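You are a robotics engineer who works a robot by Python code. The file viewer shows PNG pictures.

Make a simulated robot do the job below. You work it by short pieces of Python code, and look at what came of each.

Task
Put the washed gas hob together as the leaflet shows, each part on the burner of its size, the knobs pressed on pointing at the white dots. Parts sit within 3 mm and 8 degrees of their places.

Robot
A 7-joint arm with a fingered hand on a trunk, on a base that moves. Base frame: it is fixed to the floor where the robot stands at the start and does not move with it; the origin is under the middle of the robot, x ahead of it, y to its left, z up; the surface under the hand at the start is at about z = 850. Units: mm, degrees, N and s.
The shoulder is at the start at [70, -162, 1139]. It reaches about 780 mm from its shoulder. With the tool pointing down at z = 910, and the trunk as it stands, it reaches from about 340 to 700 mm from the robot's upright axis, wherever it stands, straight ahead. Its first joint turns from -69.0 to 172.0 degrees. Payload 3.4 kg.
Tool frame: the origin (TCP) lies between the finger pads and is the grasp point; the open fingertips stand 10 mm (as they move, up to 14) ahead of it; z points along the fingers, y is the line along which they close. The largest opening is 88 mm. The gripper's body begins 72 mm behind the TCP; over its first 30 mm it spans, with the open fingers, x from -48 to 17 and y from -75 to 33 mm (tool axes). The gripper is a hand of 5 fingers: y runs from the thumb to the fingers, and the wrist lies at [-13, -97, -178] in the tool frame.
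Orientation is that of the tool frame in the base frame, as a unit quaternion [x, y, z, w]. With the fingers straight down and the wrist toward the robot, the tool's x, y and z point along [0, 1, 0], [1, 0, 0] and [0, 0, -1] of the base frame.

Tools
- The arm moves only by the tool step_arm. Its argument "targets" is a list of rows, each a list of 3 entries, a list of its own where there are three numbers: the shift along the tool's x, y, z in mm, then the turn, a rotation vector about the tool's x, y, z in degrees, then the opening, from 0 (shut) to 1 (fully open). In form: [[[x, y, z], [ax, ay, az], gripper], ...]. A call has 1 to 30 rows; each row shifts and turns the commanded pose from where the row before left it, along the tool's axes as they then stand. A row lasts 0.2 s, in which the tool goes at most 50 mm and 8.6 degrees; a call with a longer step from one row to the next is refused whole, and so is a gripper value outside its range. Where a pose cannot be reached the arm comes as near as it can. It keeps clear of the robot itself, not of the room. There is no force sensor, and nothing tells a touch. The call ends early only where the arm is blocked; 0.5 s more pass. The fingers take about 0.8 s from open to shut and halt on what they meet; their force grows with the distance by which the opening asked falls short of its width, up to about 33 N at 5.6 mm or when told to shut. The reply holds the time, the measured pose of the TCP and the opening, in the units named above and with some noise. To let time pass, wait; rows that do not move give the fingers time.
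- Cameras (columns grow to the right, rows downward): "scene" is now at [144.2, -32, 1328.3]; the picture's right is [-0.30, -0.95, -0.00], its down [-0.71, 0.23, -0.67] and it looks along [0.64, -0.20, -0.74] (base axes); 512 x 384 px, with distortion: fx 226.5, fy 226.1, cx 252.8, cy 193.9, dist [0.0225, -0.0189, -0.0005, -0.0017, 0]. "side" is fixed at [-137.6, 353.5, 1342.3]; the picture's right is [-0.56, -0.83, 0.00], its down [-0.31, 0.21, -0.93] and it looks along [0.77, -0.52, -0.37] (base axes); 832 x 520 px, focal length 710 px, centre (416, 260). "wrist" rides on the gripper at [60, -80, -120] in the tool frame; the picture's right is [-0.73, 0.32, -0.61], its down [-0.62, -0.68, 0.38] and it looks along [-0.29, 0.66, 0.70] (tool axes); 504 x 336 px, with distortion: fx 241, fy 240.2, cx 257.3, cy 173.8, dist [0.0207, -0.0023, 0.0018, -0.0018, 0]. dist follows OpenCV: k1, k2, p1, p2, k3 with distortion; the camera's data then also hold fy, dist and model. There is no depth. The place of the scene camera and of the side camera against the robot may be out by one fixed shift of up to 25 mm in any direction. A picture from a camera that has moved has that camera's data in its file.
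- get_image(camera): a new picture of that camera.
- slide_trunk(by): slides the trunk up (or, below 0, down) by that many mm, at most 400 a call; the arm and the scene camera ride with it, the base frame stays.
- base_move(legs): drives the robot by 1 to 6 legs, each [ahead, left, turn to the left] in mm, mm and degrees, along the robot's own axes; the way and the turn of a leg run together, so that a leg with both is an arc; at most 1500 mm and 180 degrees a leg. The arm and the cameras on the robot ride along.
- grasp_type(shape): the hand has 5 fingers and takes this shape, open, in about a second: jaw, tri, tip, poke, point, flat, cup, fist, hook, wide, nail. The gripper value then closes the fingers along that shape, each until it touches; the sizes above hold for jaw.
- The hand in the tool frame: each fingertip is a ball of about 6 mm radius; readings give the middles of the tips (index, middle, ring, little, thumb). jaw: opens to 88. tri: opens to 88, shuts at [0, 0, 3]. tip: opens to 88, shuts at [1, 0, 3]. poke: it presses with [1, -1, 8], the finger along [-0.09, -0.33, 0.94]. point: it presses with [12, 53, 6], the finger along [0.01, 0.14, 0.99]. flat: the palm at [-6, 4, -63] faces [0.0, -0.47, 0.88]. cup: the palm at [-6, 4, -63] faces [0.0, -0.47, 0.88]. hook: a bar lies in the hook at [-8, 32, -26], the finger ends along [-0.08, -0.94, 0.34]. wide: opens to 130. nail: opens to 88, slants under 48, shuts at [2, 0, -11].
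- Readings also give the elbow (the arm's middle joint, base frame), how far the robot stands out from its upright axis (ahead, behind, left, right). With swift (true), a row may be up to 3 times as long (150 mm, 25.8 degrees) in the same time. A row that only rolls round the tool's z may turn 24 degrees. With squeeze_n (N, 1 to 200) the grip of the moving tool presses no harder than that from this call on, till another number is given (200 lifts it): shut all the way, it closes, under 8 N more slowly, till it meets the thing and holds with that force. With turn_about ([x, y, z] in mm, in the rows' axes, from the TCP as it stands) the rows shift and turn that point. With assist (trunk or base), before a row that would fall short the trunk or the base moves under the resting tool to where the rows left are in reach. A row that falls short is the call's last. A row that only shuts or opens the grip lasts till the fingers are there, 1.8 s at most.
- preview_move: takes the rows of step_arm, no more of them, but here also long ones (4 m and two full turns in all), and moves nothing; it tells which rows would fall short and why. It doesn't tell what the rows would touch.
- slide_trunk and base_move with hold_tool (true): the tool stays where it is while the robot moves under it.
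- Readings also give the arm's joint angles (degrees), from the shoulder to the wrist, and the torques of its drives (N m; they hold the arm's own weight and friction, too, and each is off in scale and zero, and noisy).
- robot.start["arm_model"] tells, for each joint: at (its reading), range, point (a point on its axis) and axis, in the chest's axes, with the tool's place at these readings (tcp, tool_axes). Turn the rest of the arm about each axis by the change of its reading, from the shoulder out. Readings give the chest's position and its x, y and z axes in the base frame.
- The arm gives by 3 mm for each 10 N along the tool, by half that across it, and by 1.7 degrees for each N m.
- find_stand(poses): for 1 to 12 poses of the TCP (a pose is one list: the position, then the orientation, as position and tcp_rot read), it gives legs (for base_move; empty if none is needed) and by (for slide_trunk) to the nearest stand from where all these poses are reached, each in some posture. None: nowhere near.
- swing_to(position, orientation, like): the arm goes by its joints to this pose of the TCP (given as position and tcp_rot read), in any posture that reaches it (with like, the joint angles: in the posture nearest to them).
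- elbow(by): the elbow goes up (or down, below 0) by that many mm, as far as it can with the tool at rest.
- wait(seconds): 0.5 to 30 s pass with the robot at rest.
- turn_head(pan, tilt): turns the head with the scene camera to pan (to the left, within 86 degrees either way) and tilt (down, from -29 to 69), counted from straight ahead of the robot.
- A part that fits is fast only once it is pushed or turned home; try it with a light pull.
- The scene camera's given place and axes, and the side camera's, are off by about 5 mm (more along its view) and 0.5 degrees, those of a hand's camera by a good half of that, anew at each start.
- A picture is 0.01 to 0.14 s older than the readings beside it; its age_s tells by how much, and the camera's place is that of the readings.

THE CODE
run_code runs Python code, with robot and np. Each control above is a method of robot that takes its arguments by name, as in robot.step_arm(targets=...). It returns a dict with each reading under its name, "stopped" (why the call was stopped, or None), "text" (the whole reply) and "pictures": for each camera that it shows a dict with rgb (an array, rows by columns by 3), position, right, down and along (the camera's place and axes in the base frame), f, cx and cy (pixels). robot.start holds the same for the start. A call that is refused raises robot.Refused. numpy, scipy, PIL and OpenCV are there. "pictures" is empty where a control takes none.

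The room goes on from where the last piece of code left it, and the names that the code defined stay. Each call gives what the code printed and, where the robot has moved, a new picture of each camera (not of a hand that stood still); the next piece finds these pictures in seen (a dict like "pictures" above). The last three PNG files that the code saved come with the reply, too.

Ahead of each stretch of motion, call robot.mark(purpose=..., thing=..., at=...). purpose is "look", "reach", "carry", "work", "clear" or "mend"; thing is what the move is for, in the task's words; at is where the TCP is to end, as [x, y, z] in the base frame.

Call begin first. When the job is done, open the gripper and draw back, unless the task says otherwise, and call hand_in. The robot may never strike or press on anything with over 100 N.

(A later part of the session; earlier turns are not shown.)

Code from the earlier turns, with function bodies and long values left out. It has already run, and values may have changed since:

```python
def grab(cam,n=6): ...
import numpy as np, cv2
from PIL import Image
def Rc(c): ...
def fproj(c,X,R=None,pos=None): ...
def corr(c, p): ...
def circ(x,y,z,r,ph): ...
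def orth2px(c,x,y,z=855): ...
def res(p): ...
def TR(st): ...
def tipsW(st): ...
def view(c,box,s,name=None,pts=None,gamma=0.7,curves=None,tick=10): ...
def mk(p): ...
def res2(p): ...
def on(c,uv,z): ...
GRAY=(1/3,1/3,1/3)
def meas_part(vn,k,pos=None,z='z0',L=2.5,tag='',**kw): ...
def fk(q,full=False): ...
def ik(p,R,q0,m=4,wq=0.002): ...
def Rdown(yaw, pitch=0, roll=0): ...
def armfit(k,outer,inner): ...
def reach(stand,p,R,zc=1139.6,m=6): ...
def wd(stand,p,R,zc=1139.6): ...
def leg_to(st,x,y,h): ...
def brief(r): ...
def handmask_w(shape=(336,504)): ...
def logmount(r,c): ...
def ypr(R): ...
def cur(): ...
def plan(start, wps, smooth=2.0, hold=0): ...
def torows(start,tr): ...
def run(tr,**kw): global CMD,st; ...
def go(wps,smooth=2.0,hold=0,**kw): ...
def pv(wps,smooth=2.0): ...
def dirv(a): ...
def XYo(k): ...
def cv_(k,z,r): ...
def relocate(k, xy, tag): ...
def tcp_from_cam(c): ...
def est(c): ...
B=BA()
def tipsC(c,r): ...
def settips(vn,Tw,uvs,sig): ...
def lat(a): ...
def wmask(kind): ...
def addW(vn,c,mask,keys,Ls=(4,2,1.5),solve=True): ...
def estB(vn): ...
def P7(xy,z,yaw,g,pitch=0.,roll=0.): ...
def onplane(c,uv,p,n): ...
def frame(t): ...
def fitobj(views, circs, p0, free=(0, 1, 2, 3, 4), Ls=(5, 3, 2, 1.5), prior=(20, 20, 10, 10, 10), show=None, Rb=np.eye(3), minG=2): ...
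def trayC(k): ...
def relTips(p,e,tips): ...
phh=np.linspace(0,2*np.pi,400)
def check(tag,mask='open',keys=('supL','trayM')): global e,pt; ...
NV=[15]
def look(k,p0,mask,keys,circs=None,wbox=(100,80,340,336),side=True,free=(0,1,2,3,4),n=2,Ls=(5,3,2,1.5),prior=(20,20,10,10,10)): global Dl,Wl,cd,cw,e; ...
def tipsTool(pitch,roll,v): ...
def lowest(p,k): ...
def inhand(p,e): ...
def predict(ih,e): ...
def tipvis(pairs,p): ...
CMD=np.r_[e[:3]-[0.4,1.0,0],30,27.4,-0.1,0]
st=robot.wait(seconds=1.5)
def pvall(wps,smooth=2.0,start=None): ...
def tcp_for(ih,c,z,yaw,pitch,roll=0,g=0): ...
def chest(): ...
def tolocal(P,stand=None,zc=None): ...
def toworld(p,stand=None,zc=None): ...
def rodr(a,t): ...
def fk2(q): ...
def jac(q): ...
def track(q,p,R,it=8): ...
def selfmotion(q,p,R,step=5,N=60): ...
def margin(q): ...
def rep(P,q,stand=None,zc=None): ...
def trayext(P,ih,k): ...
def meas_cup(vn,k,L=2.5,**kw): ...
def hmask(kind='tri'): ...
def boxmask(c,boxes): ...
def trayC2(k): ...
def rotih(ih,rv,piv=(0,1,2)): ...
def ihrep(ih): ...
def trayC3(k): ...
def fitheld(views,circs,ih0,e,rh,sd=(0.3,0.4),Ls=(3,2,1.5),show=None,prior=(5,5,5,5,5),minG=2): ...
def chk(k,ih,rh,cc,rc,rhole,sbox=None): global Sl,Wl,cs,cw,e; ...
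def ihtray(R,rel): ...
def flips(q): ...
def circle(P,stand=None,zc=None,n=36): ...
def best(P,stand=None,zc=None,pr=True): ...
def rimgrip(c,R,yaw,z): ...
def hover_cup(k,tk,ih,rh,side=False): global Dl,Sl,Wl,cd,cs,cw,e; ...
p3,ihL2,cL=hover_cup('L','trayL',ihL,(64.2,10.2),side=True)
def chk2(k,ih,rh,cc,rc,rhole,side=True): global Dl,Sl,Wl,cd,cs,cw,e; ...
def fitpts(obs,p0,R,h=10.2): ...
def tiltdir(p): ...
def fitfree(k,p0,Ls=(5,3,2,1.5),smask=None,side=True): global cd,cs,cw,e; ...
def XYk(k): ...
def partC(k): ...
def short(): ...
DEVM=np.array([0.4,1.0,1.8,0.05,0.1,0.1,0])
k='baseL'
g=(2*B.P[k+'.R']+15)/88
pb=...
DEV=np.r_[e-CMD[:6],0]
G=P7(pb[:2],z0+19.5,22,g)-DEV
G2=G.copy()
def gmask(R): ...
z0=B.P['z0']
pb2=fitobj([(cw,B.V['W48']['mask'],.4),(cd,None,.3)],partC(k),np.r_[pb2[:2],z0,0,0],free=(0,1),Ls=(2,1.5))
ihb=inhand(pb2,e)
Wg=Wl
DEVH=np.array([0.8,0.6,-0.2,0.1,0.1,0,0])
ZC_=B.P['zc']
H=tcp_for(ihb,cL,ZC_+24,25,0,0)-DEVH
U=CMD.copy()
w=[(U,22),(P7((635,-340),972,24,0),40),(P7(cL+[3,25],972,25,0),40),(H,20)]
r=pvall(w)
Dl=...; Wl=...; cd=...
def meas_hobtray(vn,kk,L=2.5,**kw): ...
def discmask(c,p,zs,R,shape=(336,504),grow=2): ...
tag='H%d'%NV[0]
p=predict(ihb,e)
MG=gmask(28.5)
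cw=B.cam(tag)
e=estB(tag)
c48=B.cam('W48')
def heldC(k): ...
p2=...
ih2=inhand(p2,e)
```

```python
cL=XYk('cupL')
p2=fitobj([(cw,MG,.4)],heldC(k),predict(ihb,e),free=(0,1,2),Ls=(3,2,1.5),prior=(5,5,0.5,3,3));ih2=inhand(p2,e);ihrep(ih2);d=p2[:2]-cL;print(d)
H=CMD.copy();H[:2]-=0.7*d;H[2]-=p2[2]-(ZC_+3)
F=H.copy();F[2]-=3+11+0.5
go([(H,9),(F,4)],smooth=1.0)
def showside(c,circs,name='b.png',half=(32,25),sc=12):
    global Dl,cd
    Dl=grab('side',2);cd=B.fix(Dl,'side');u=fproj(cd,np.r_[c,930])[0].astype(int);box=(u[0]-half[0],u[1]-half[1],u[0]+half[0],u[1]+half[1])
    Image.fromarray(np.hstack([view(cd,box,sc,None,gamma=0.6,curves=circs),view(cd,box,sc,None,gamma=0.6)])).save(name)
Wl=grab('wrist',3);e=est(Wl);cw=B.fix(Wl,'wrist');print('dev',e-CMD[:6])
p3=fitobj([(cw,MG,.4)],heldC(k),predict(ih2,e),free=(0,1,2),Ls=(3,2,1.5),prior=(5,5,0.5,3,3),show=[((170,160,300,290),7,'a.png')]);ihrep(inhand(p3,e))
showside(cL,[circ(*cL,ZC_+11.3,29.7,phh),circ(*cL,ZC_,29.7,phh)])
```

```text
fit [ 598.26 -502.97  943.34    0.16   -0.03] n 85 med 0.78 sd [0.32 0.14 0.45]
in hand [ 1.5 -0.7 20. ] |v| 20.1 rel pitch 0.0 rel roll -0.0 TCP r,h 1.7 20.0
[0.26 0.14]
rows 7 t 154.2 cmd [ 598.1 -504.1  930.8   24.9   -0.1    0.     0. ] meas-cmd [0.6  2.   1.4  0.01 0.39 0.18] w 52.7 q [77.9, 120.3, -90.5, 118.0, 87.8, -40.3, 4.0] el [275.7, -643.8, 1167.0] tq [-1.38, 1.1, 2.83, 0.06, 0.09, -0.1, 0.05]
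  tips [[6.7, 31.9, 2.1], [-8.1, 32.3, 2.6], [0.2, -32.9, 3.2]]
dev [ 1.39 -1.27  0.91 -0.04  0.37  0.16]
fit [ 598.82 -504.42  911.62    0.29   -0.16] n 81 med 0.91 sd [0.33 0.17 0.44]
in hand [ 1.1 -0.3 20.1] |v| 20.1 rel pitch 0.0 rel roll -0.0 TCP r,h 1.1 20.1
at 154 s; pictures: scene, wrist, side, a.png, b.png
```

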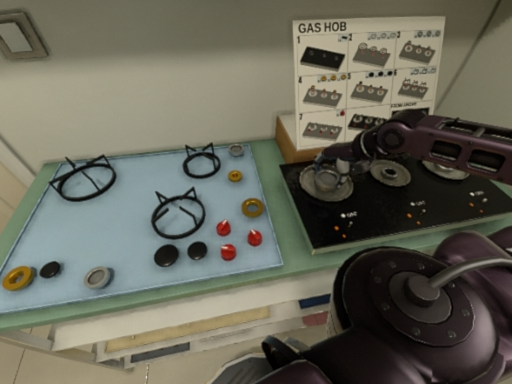

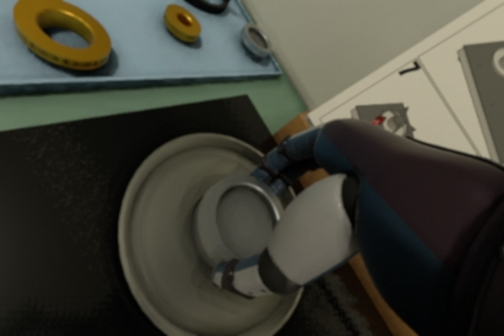

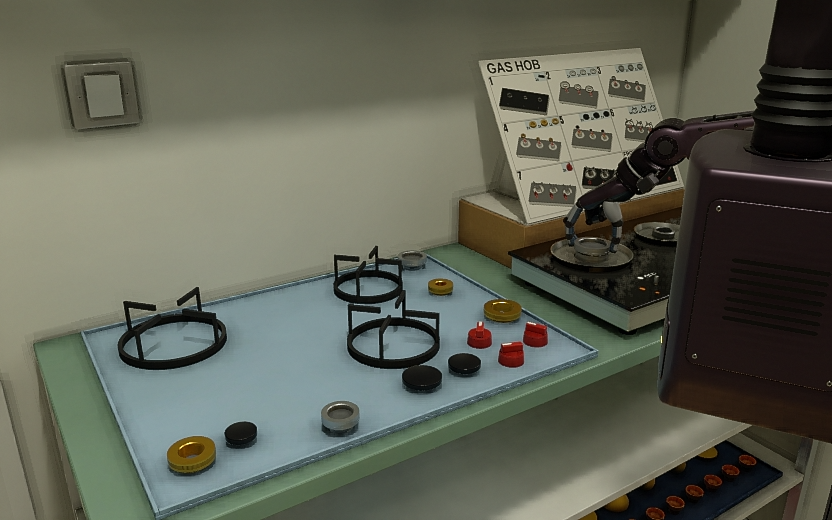

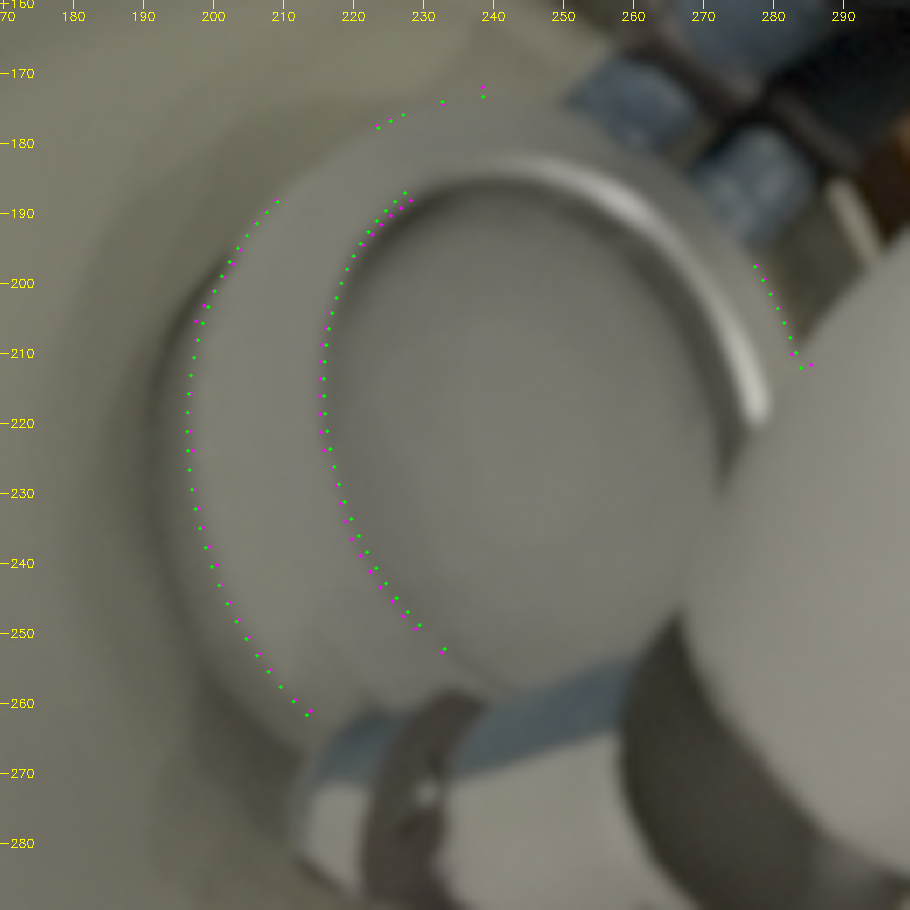

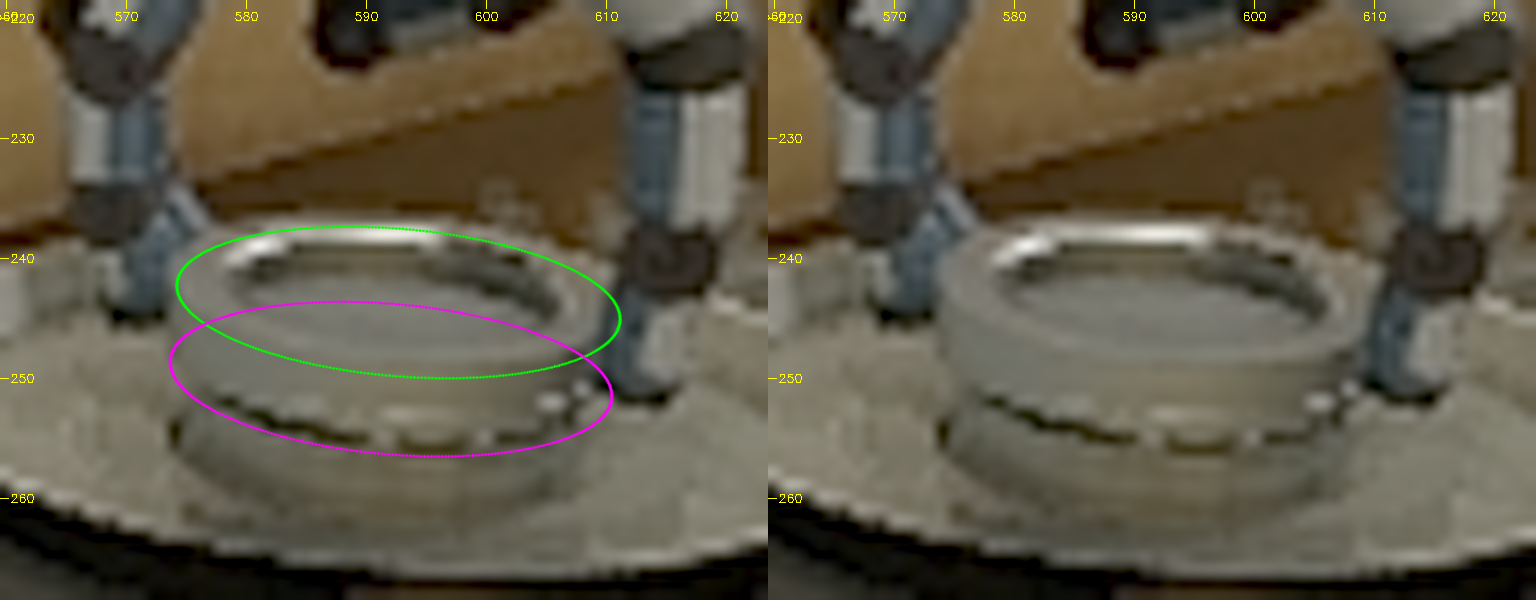

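```python
O=CMD.copy();O[6]=0.85;O[2]+=1.0
U=O.copy();U[2]+=42
robot.mark(purpose='clear',thing='large burner base',at=list(U[:3]))
run(np.vstack([[O,O],plan(O,[(U,20)],1.0)]))
def wview(keys_hob,keys_mat,mask):
    global e,cw,Wl
    tag='H%d'%NV[0];NV[0]+=1
    Wl=grab('wrist',3);B.addview(tag,Wl,'wrist',0.7,0.08);B.V[tag]['mask']=mask
    for L in (3,2,1.5):
        for kk in keys_hob:meas_hobtray(tag,kk,L)
        for kk in keys_mat:meas_part(tag,kk,L=L)
        B.solve(it=2,verbose=False)
    cw=B.cam(tag);e=estB(tag);print(tag,'dev',e-CMD[:6],'raw',est(Wl)-CMD[:6]);return tag
tag=wview('L',['crownL','crownS'],wmask('open'))
Dl=grab('side',2);cd=B.fix(Dl,'side');Sl=grab('scene',2);cs=B.fix(Sl,'sc2')
p4=fitobj([(cw,wmask('open'),.4),(cd,None,.4)],heldC(k),np.r_[cL,911,0,0],free=(0,1,2),Ls=(3,2,1.5),show=[((140,160,290,310),6,'a.png')])
showside(cL,[p4[:3]+circ(0,0,22.3,29.7,phh),circ(*cL,ZC_,29.7,phh)])
```

```text
rows 6 t 155.8 cmd [ 598.1  -504.1   973.8    24.9    -0.1     0.      0.85] meas-cmd [ 0.   -0.2  -1.1   0.1  -0.02  0.19] w 75.4 q [77.5, 121.5, -81.9, 118.4, 92.9, -47.7, 2.8] el [268.1, -643.9, 1173.2] tq [-0.4, 1.41, 4.71, -0.06, 0.02, 0.36, 0.1]
  tips [[6.6, 44.2, 2.5], [-7.6, 43.0, 2.4], [-0.4, -45.2, 3.6]]
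H50 dev [ 0.6   0.17 -1.62  0.08  0.23  0.13] raw [-0.5   0.18 -1.73  0.12  0.18  0.13]
fit [ 597.73 -502.79  911.92    0.      0.  ] n 197 med 0.66 sd [0.16 0.11 0.27]
at 156 s; pictures: scene, wrist, side, a.png, b.png
```

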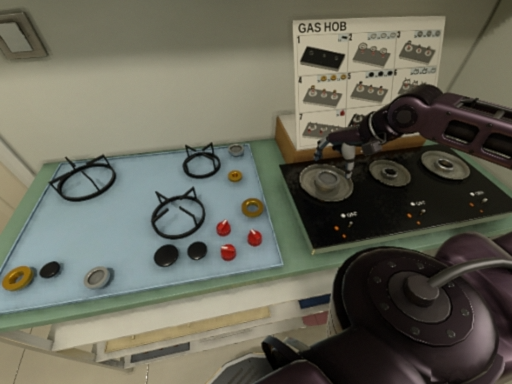

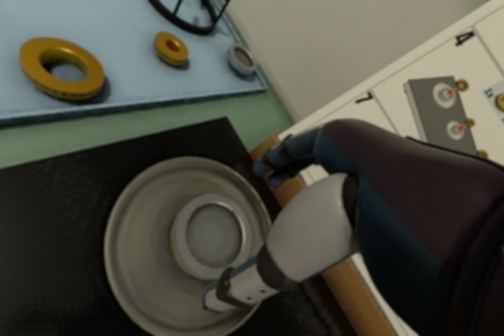

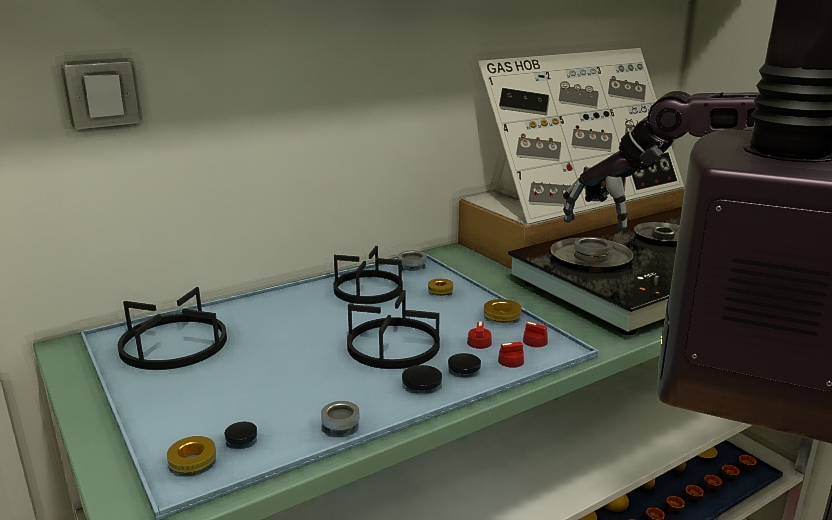

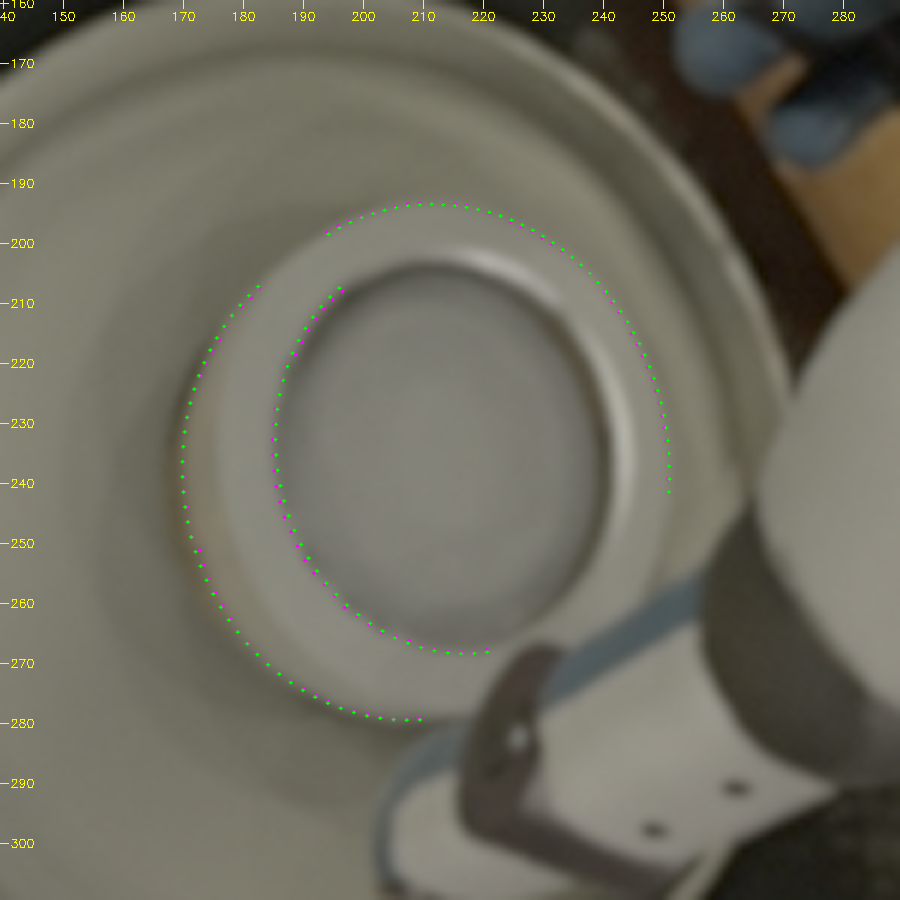

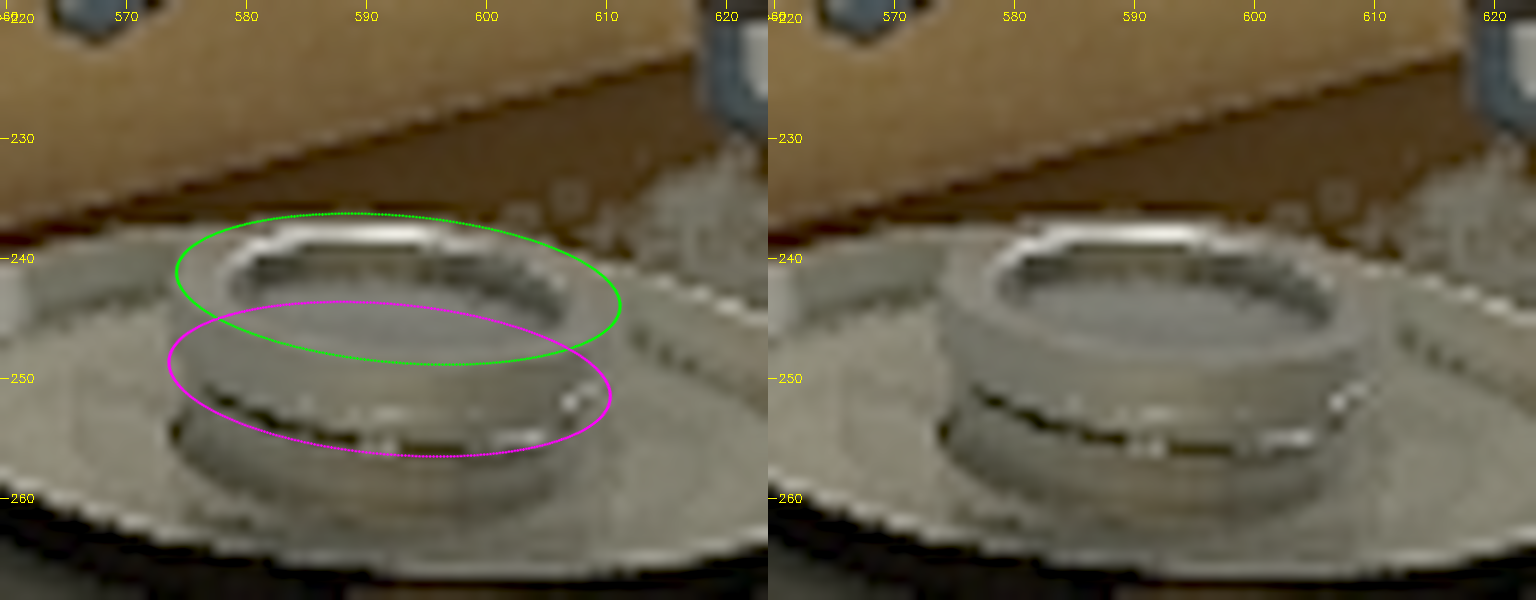

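```python
relocate('baseL',p4[:2],'mat');B.add('zb',911.7,0.6)
cv=[np.c_[np.full(60,x),np.linspace(-440,-100,60),np.full(60,850.)] for x in (895,905,915)]
a=view(cw,(200,0,330,140),7,'a.png',gamma=0.7,curves=cv)
a=view(cd,(380,225,480,290),10,'b.png',gamma=0.7,curves=cv)
a=view(cs,(200,125,290,165),12,'c.png',gamma=0.7,curves=cv)
```

```text
at 156 s; pictures: a.png, b.png, c.png
```

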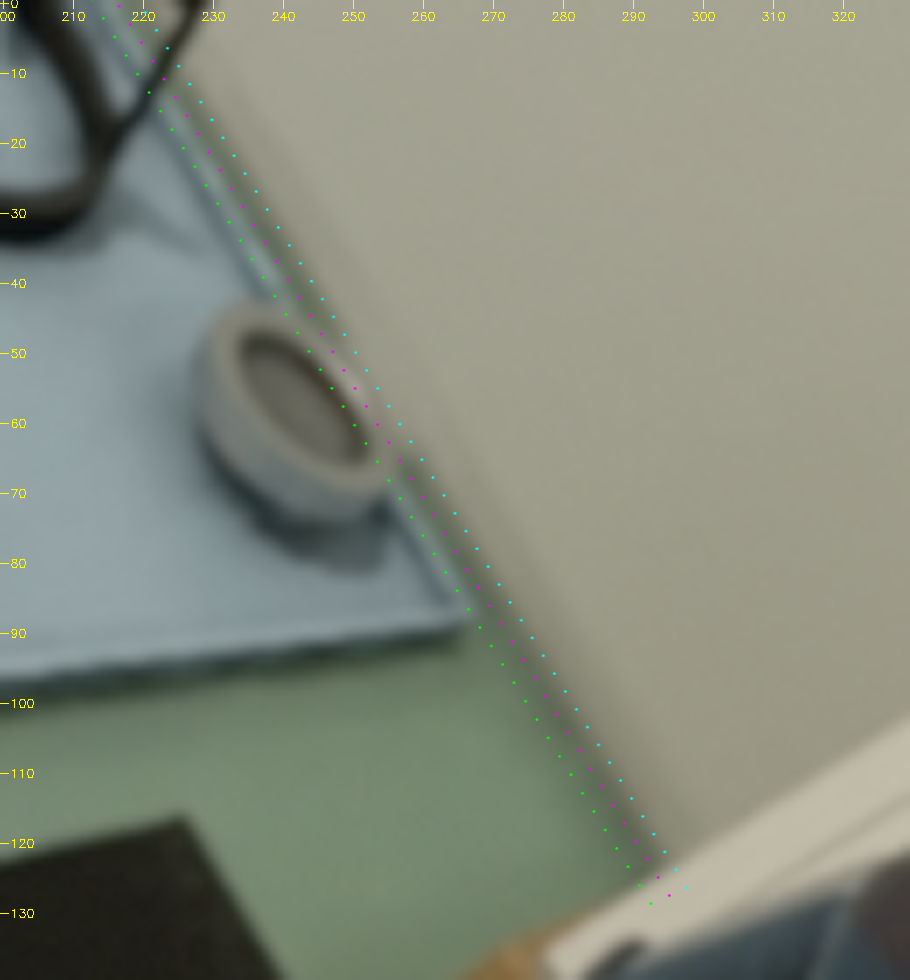

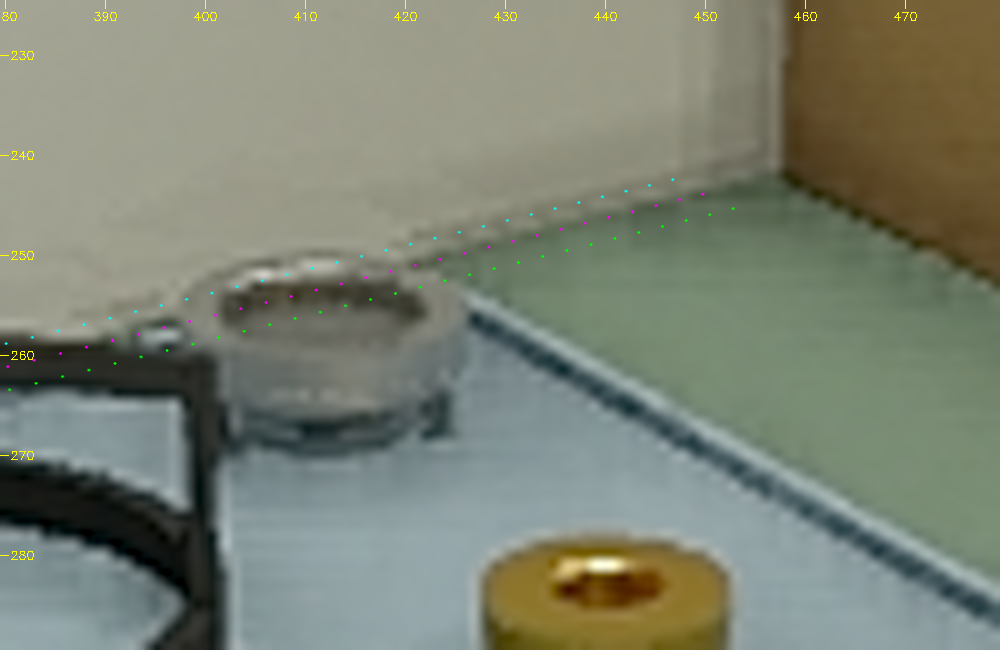

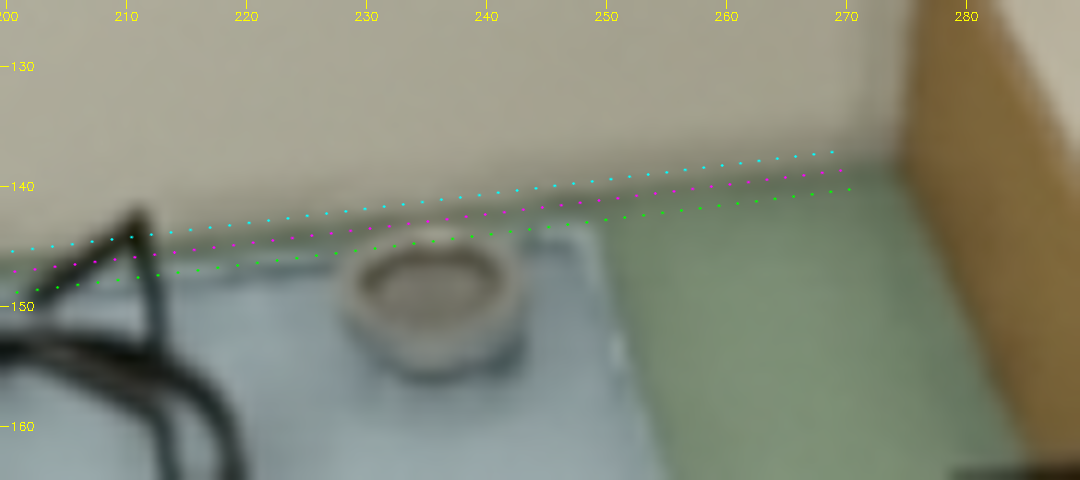

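```python
GH={'base':19.3,'crown':13.7,'cap':13.0}
def kind(k):return k[:-1]
def gopen(k,extra=15):return (2*B.P[k+'.R']+extra)/88
def pick_hover(k,yaw,via,keys,dev=None,up=30,label=None,side=True):
    global pb,g
    c=XYk(k);g=gopen(k);dev=DEVM if dev is None else dev
    A=P7(c,z0+GH[kind(k)]+up,yaw,g)-dev
    w=via+[(A,22)];G=A.copy();G[2]-=up
    r=pvall(w+[(G,20)])
    if 'every row' not in r['text']:return False
    robot.mark(purpose='reach',thing=label,at=[*c,z0+GH[kind(k)]])
    go(w,smooth=2.0);print(short())
    pb=look(k,np.r_[c,z0,0,0],'open',keys,circs=partC(k),free=(0,1),wbox=(140,130,340,336),Ls=(4,2,1.5),side=side)
    print('moved',pb[:2]-c);return True
k='baseM';g=gopen(k)
pick_hover(k,6,[(P7((650,-400),975,18,g),45),(P7((820,-310),950,7,g),42)],['supS'],dev=np.array([0.5,0.8,1.8,0.1,0.1,0,0]),label='medium burner base')
```

```text
13 rows; k 1 | every row is in reach
fingertips at the last pose, as now bent (base frame): [[882.0, -292.0, 871.0], [882.0, -307.0, 871.0], [836.0, -325.0, 921.0], [836.0, -335.0, 927.0], [794.0, -308.0, 871.0]]
rows 12 t 159.3 cmd [ 838.12 -305.35  903.45    5.9    -0.1     0.      0.74] meas-cmd [-0.22  2.25  1.75  0.42 -0.13  0.26] w 65.6 q [73.0, 59.9, -74.3, 71.0, 58.8, -58.2, 40.8] el [524.7, -472.5, 1094.7] tq [11.33, 2.68, 4.51, 0.64, -0.13, 0.27, 0.05]
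  tips [[7.1, 39.6, 4.3], [-8.2, 36.9, 2.5], [-0.1, -39.1, 1.7]]
[]
W51 pose [ 837.97 -304.78  903.69    6.26   -0.16    0.22] dev [-0.15  0.57  0.24  0.36 -0.06  0.22] raw dev [-0.73  0.93  0.78  0.38 -0.06  0.24]
fit [ 838.22 -303.99  855.95    0.      0.  ] n 95 med 1.13 sd [0.18 0.15]
part in tool [ 0.58  0.46 47.75]
r,h: [(39.8, 43.4), (37.6, 45.1), (23.0, 93.8), (32.9, 99.2), (39.4, 46.2)]
moved [-0.4   0.57]
at 159 s; pictures: scene, wrist, side, a.png, b.png
```

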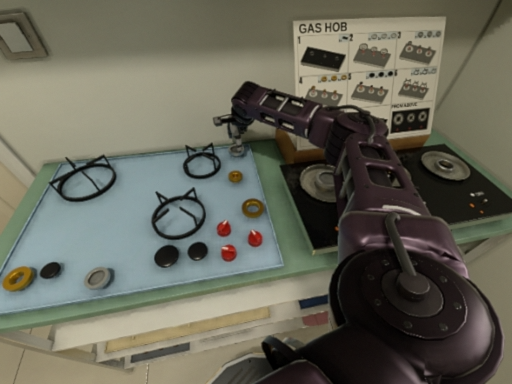

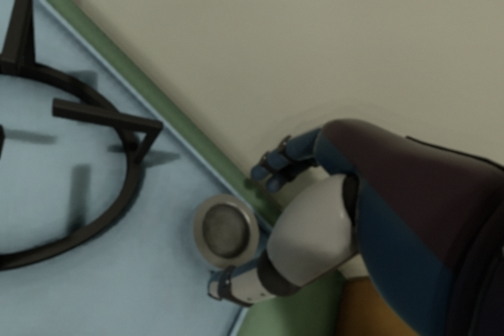

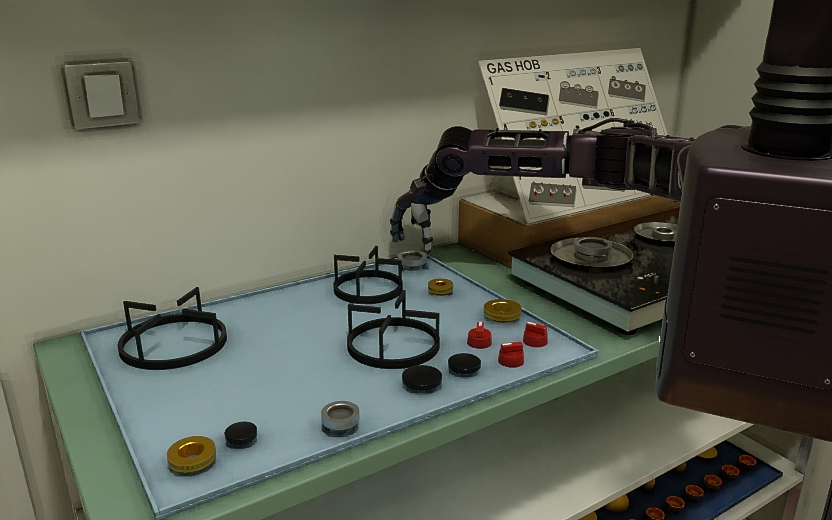

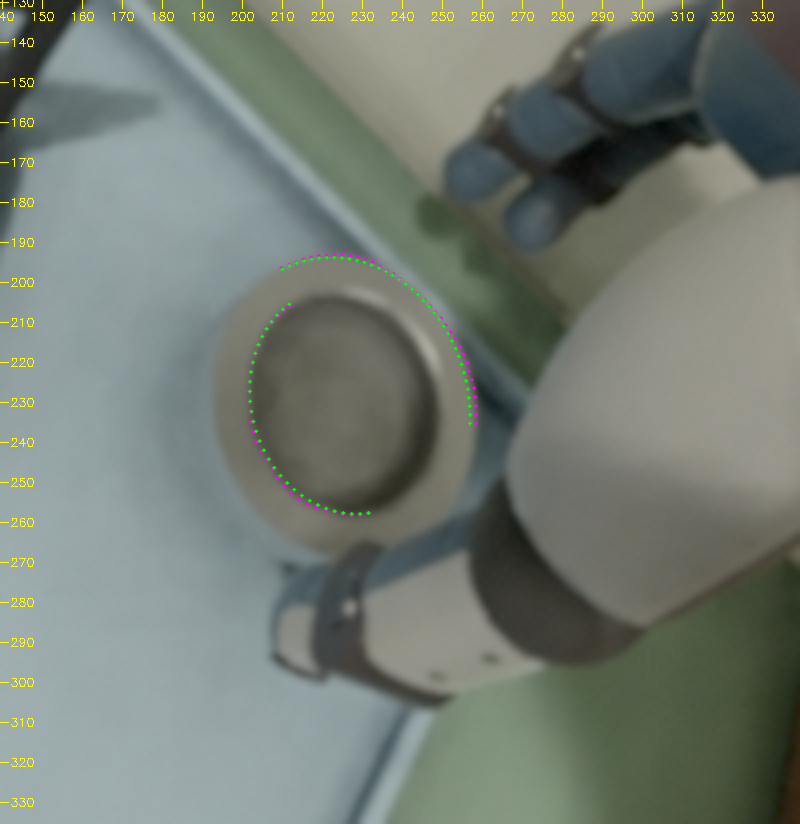

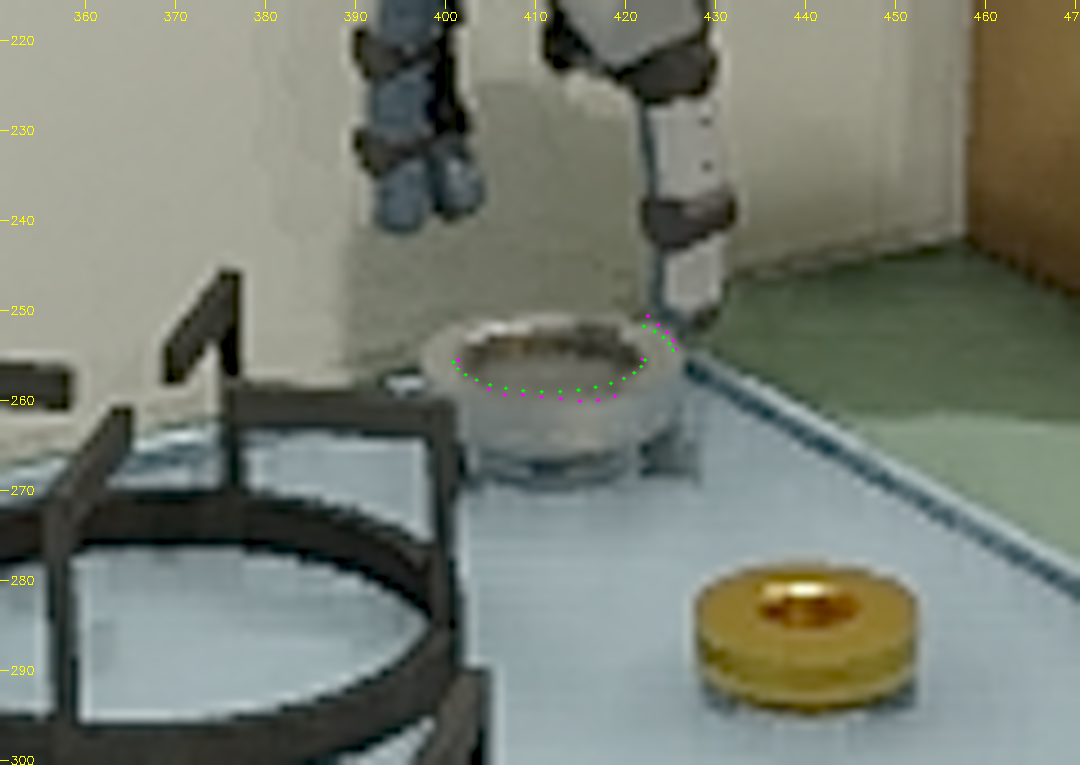

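```python
for n_,v_ in (('baseM.R',26.0),('baseM.r',19.8)):B.P[n_]=v_;B.pr[n_]=(v_,0.03)
pb=fitobj([(cw,wmask('open'),.4),(cd,None,.3)],partC(k),pb,free=(0,1),Ls=(2,1.5))
def pick_grip(k,keys,sq=12,side=True,dxy=(0,0)):
    global Wl,MG,ihb,Wg,pb2
    DEV=np.r_[e-CMD[:6],0];yaw=round(CMD[3]+DEV[3])
    G=P7(pb[:2]+np.array(dxy),z0+GH[kind(k)],yaw,CMD[6])-DEV
    G2=G.copy();G2[6]=0
    run(np.vstack([plan(CMD,[(G,12)],1.0),[G2,G2]]),squeeze_n=sq)
    Wl=grab('wrist',2);MG=gmask(B.P[k+'.R']-1)
    relocate(k,pb[:2],'mat')
    pb2=look(k,pb,MG,keys,circs=partC(k),free=(0,1),wbox=(150,130,320,300),Ls=(4,2,1.5),side=side)
    ihb=inhand(pb2,e);ihrep(ihb);Wg=Wl
    return abs(st['gripper_width']-2*B.P[k+'.R'])<9 and np.hypot(*ihb[0][:2])<5
def carry_hover(k,kk,ztop,yaw,via,label,gap=22,dev=None,side=True):
    global e,cw,cd,Wl,Dl,p2,ih2,MG
    c=TGT[kk];dev=DEVH if dev is None else dev
    H=tcp_for(ihb,c,ztop+gap,yaw,0,0)-dev
    w=via+[(H,20)];F=H.copy();F[2]-=gap+10
    r=pvall(w+[(F,20)])
    if 'every row' not in r['text']:return False
    robot.mark(purpose='carry',thing=label,at=list(F[:3]))
    go(w,smooth=2.0);print(short())
    meas_hover(k,kk,side);return True
def meas_hover(k,kk,side=True):
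    global e,cw,cd,Wl,Dl,p2,ih2,MG
    tag='H%d'%NV[0];NV[0]+=1
    Wl=grab('wrist',3);e=est(Wl);cw=B.fix(Wl,'wrist');R=B.P[k+'.R']
    p=predict(ihb,e);MG=gmask(R-1)
    B.addview(tag,Wl,'wrist',0.7,0.08);B.V[tag]['mask']=MG|discmask(cw,p,(0,HT[kind(k)]),R+1.5)
    for L in (3,2,1.5):
        meas_hobtray(tag,kk,L)
        if kind(k)=='base':B.measure(tag,f'cup{kk}.i2',[f'cup{kk}.x',f'cup{kk}.y',['zc',-0.5],f'cup{kk}.r'],'near',L,w=GRAY,sign=1,minG=5)
        B.solve(it=2,verbose=False)
    B.pp('cup'+kk,f'tray{kk}.');cw=B.cam(tag);e=estB(tag);print(tag,'dev',e-CMD[:6],'raw',est(Wl)-CMD[:6])
    B.show(tag,(90,130,330,336),4,'c.png')
    p2=fitobj([(cw,MG,.4)],heldC(k),predict(ihb,e),free=(0,1,2),Ls=(3,2,1.5),prior=(5,5,0.5,3,3),show=[((170,160,300,290),7,'a.png')])
    ih2=inhand(p2,e);ihrep(ih2)
    if kind(k)=='base':TGT[kk]=XYk('cup'+kk)
    print('part-target',p2[:2]-TGT[kk])
HT={'base':22.3,'crown':15.8,'cap':12.9}
TGT={kk:XYk('cup'+kk) for kk in 'LSM'}
ok=pick_grip(k,['supS'])
if ok:
    U=CMD.copy();U[2]=935;U[0]-=6
    carry_hover(k,'M',ZC_,-25,[(U,22),(P7((640,-392),978,8,0),46),(P7((588,-600),975,0,0),48),(P7((590,-830),972,-24,0),46)],'medium burner base')
```

```text
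fit [ 838.07 -304.63  855.95    0.      0.  ] n 95 med 0.7 sd [0.14 0.13]
rows 6 t 161.9 cmd [ 838.22 -305.21  875.      5.64    0.06   -0.22    0.  ] meas-cmd [-0.02  2.11  0.4  -0.04  0.11  0.38] w 47.4 q [69.7, 58.7, -74.6, 69.3, 56.6, -54.6, 42.9] el [525.6, -467.7, 1081.7] tq [11.13, 2.53, 4.35, 0.71, -0.19, 0.33, 0.07]
  tips [[7.4, 29.4, 2.6], [-6.7, 28.7, 2.9], [-0.8, -31.3, 2.2]]
W52 pose [ 839.15 -303.8   875.17    5.72    0.24    0.07] dev [0.93 1.41 0.16 0.08 0.18 0.29] raw dev [-0.19  1.15  0.54  0.1   0.16  0.27]
fit [ 837.83 -304.73  855.95    0.      0.  ] n 65 med 0.63 sd [0.19 0.13]
part in tool [-0.82 -1.48 19.21]
r,h: [(31.9, 16.7), (30.7, 16.4), (20.9, 66.3), (31.0, 70.8), (29.9, 16.9)]
in hand [-0.8 -1.5 19.2] |v| 19.3 rel pitch 0.2 rel roll 0.1 TCP r,h 1.6 19.2
22 rows; k 1 | every row is in reach
fingertips at the last pose, as now bent (base frame): [[623.0, -859.0, 927.0], [617.0, -871.0, 927.0], [579.0, -869.0, 977.0], [574.0, -878.0, 982.0], [565.0, -840.0, 928.0]]
rows 21 t 167.3 cmd [ 592.07 -854.26  962.22  -25.1    -0.1     0.      0.  ] meas-cmd [ 2.53  2.46 -2.42  0.19  0.    0.06] w 43.1 q [86.4, 114.2, -90.0, 48.3, 101.6, -52.4, -14.1] el [307.5, -641.3, 1148.7] tq [-1.87, 0.82, 3.61, 0.1, 0.15, 0.53, 0.09]
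  tips [[6.8, 27.4, 3.1], [-7.9, 27.5, 3.0], [-0.5, -29.9, 2.2]]
[]
trayM.x=593.0(0.7) trayM.y=-852.9(0.7) trayM.R=59.0(0.0) trayM.r=23.5(0.0) cupM.x=591.0(0.6) cupM.y=-853.7(0.7) cupM.R=24.0(0.2) cupM.r=17.2(0.1)
H53 dev [ 2.46  1.92 -0.8   0.14 -0.01  0.06] raw [ 2.81  1.93 -1.13  0.14  0.    0.07]
fit [ 593.94 -855.31  939.42    0.13    0.32] n 65 med 0.74 sd [0.38 0.39 0.71]
in hand [-3.   0.8 22. ] |v| 22.2 rel pitch 0.2 rel roll 0.1 TCP r,h 3.1 22.0
part-target [ 2.92 -1.59]
at 167 s; pictures: scene, wrist, side, b.png, c.png, a.png
```

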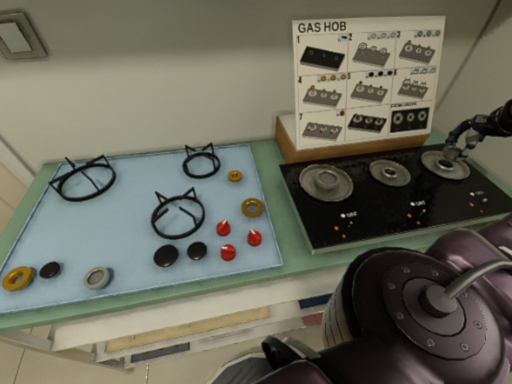

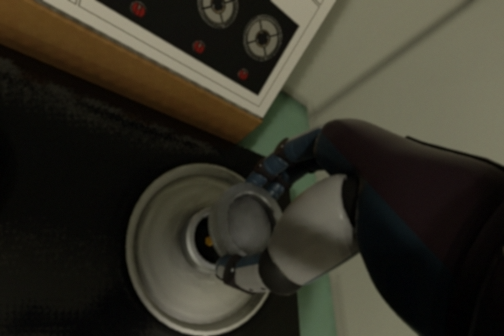

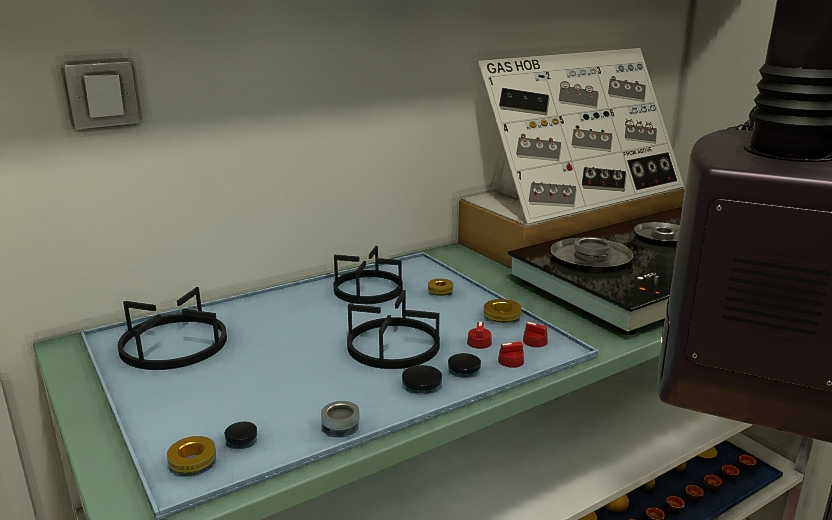

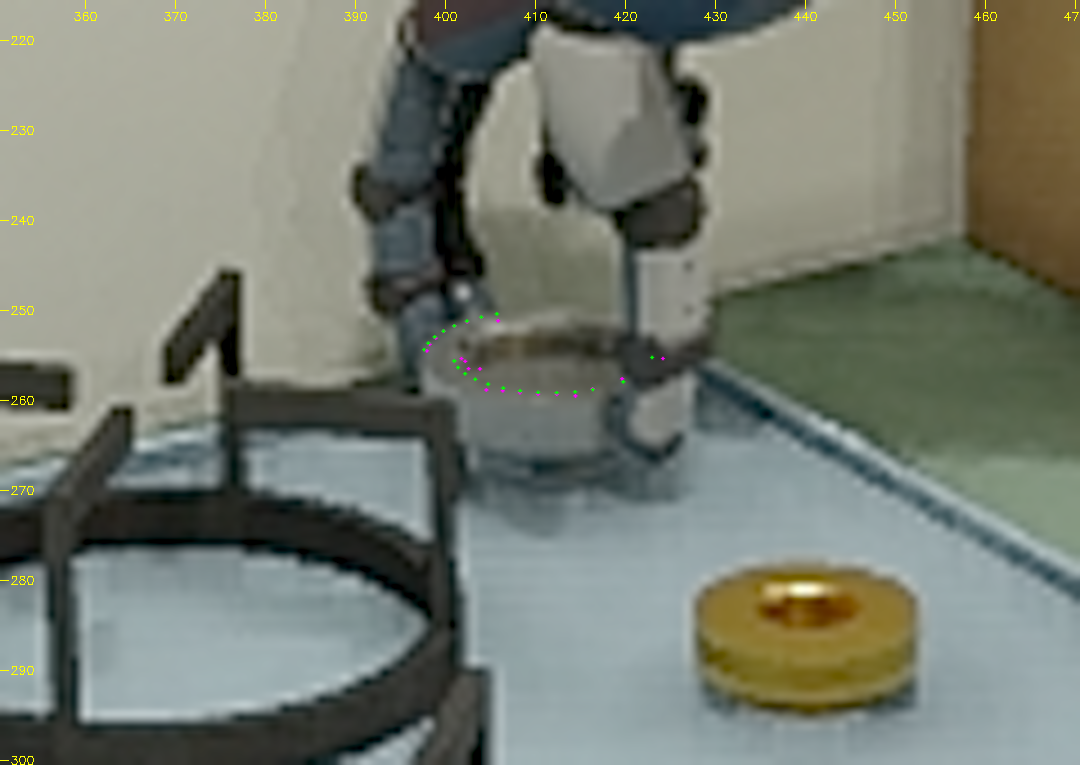

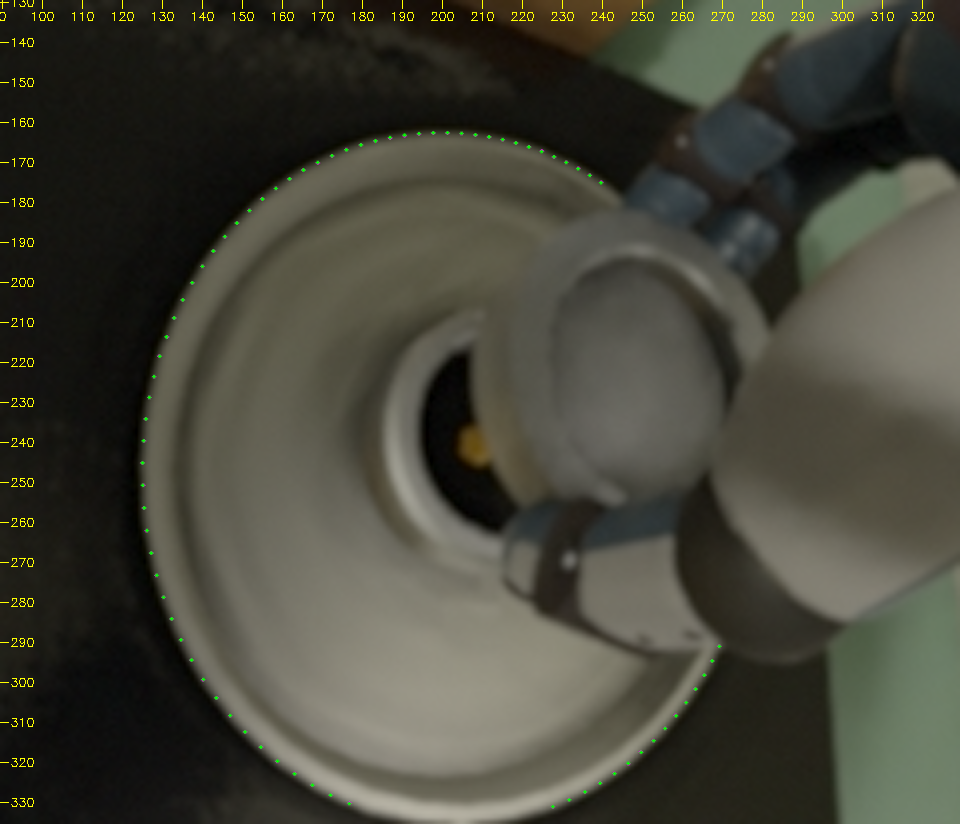

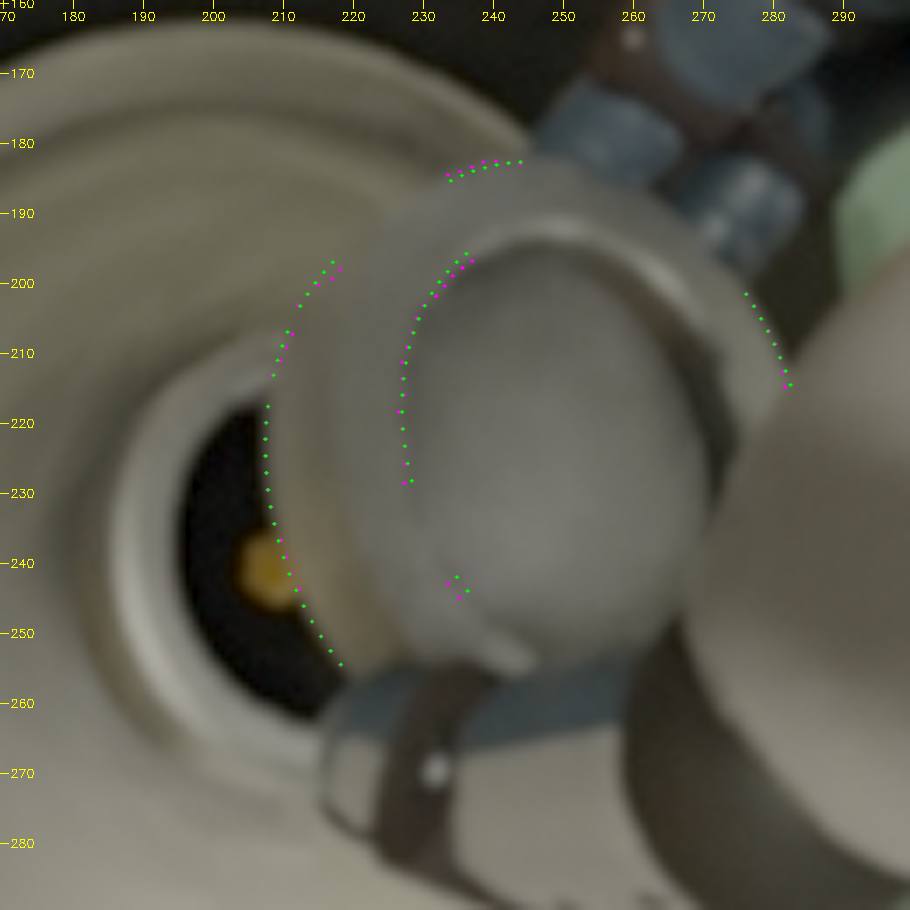

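```python
tag='H53'
cv=[circ(*XYk('cupM'),ZC_-0.5,17.2,phh),circ(*XYk('cupM'),ZC_,23,phh)]
view(cw,(170,195,245,285),10,'b.png',gamma=0.6,curves=cv)
for kk in 'LSM':
    for s_ in 'xy':B.lin.append(([f'tray{kk}.{s_}',(-1.,f'cup{kk}.{s_}')],0.0,0.8))
for L in (5,3,2,1.5):
    meas_hobtray(tag,'M',min(L,2))
    n=B.measure(tag,'cupM.i2',['cupM.x','cupM.y',['zc',-0.5],'cupM.r'],'near',L,w=GRAY,sign=1,minG=5)
    B.solve(it=2,verbose=False);print(n)
B.pp('cupM','trayM.');cw=B.cam(tag);e=estB(tag);print(tag,'dev',e-CMD[:6])
B.show(tag,(90,130,330,336),4,'c.png')
p2=fitobj([(cw,MG,.4)],heldC(k),predict(ihb,e)-[0,0,0.2,0,0],free=(0,1),Ls=(3,2,1.5),show=[((170,160,300,290),7,'a.png')])
ih2=inhand(p2,e);ihrep(ih2);TGT['M']=XYk('cupM');print('part-target',p2[:2]-TGT['M'])
```

```text
0
0
0
0
trayM.x=592.4(0.6) trayM.y=-853.2(0.6) trayM.R=59.0(0.0) trayM.r=23.5(0.0) cupM.x=591.5(0.5) cupM.y=-853.7(0.6) cupM.R=24.0(0.2) cupM.r=17.2(0.1)
H53 dev [ 1.86  1.6  -0.8   0.12 -0.02  0.04]
fit [ 592.51 -854.36  942.01    0.12    0.34] n 61 med 1.31 sd [0.22 0.14]
in hand [-2.2 -0.5 19.4] |v| 19.5 rel pitch 0.2 rel roll 0.1 TCP r,h 2.2 19.4
part-target [ 1.02 -0.66]
at 167 s; pictures: b.png, c.png, a.png
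```

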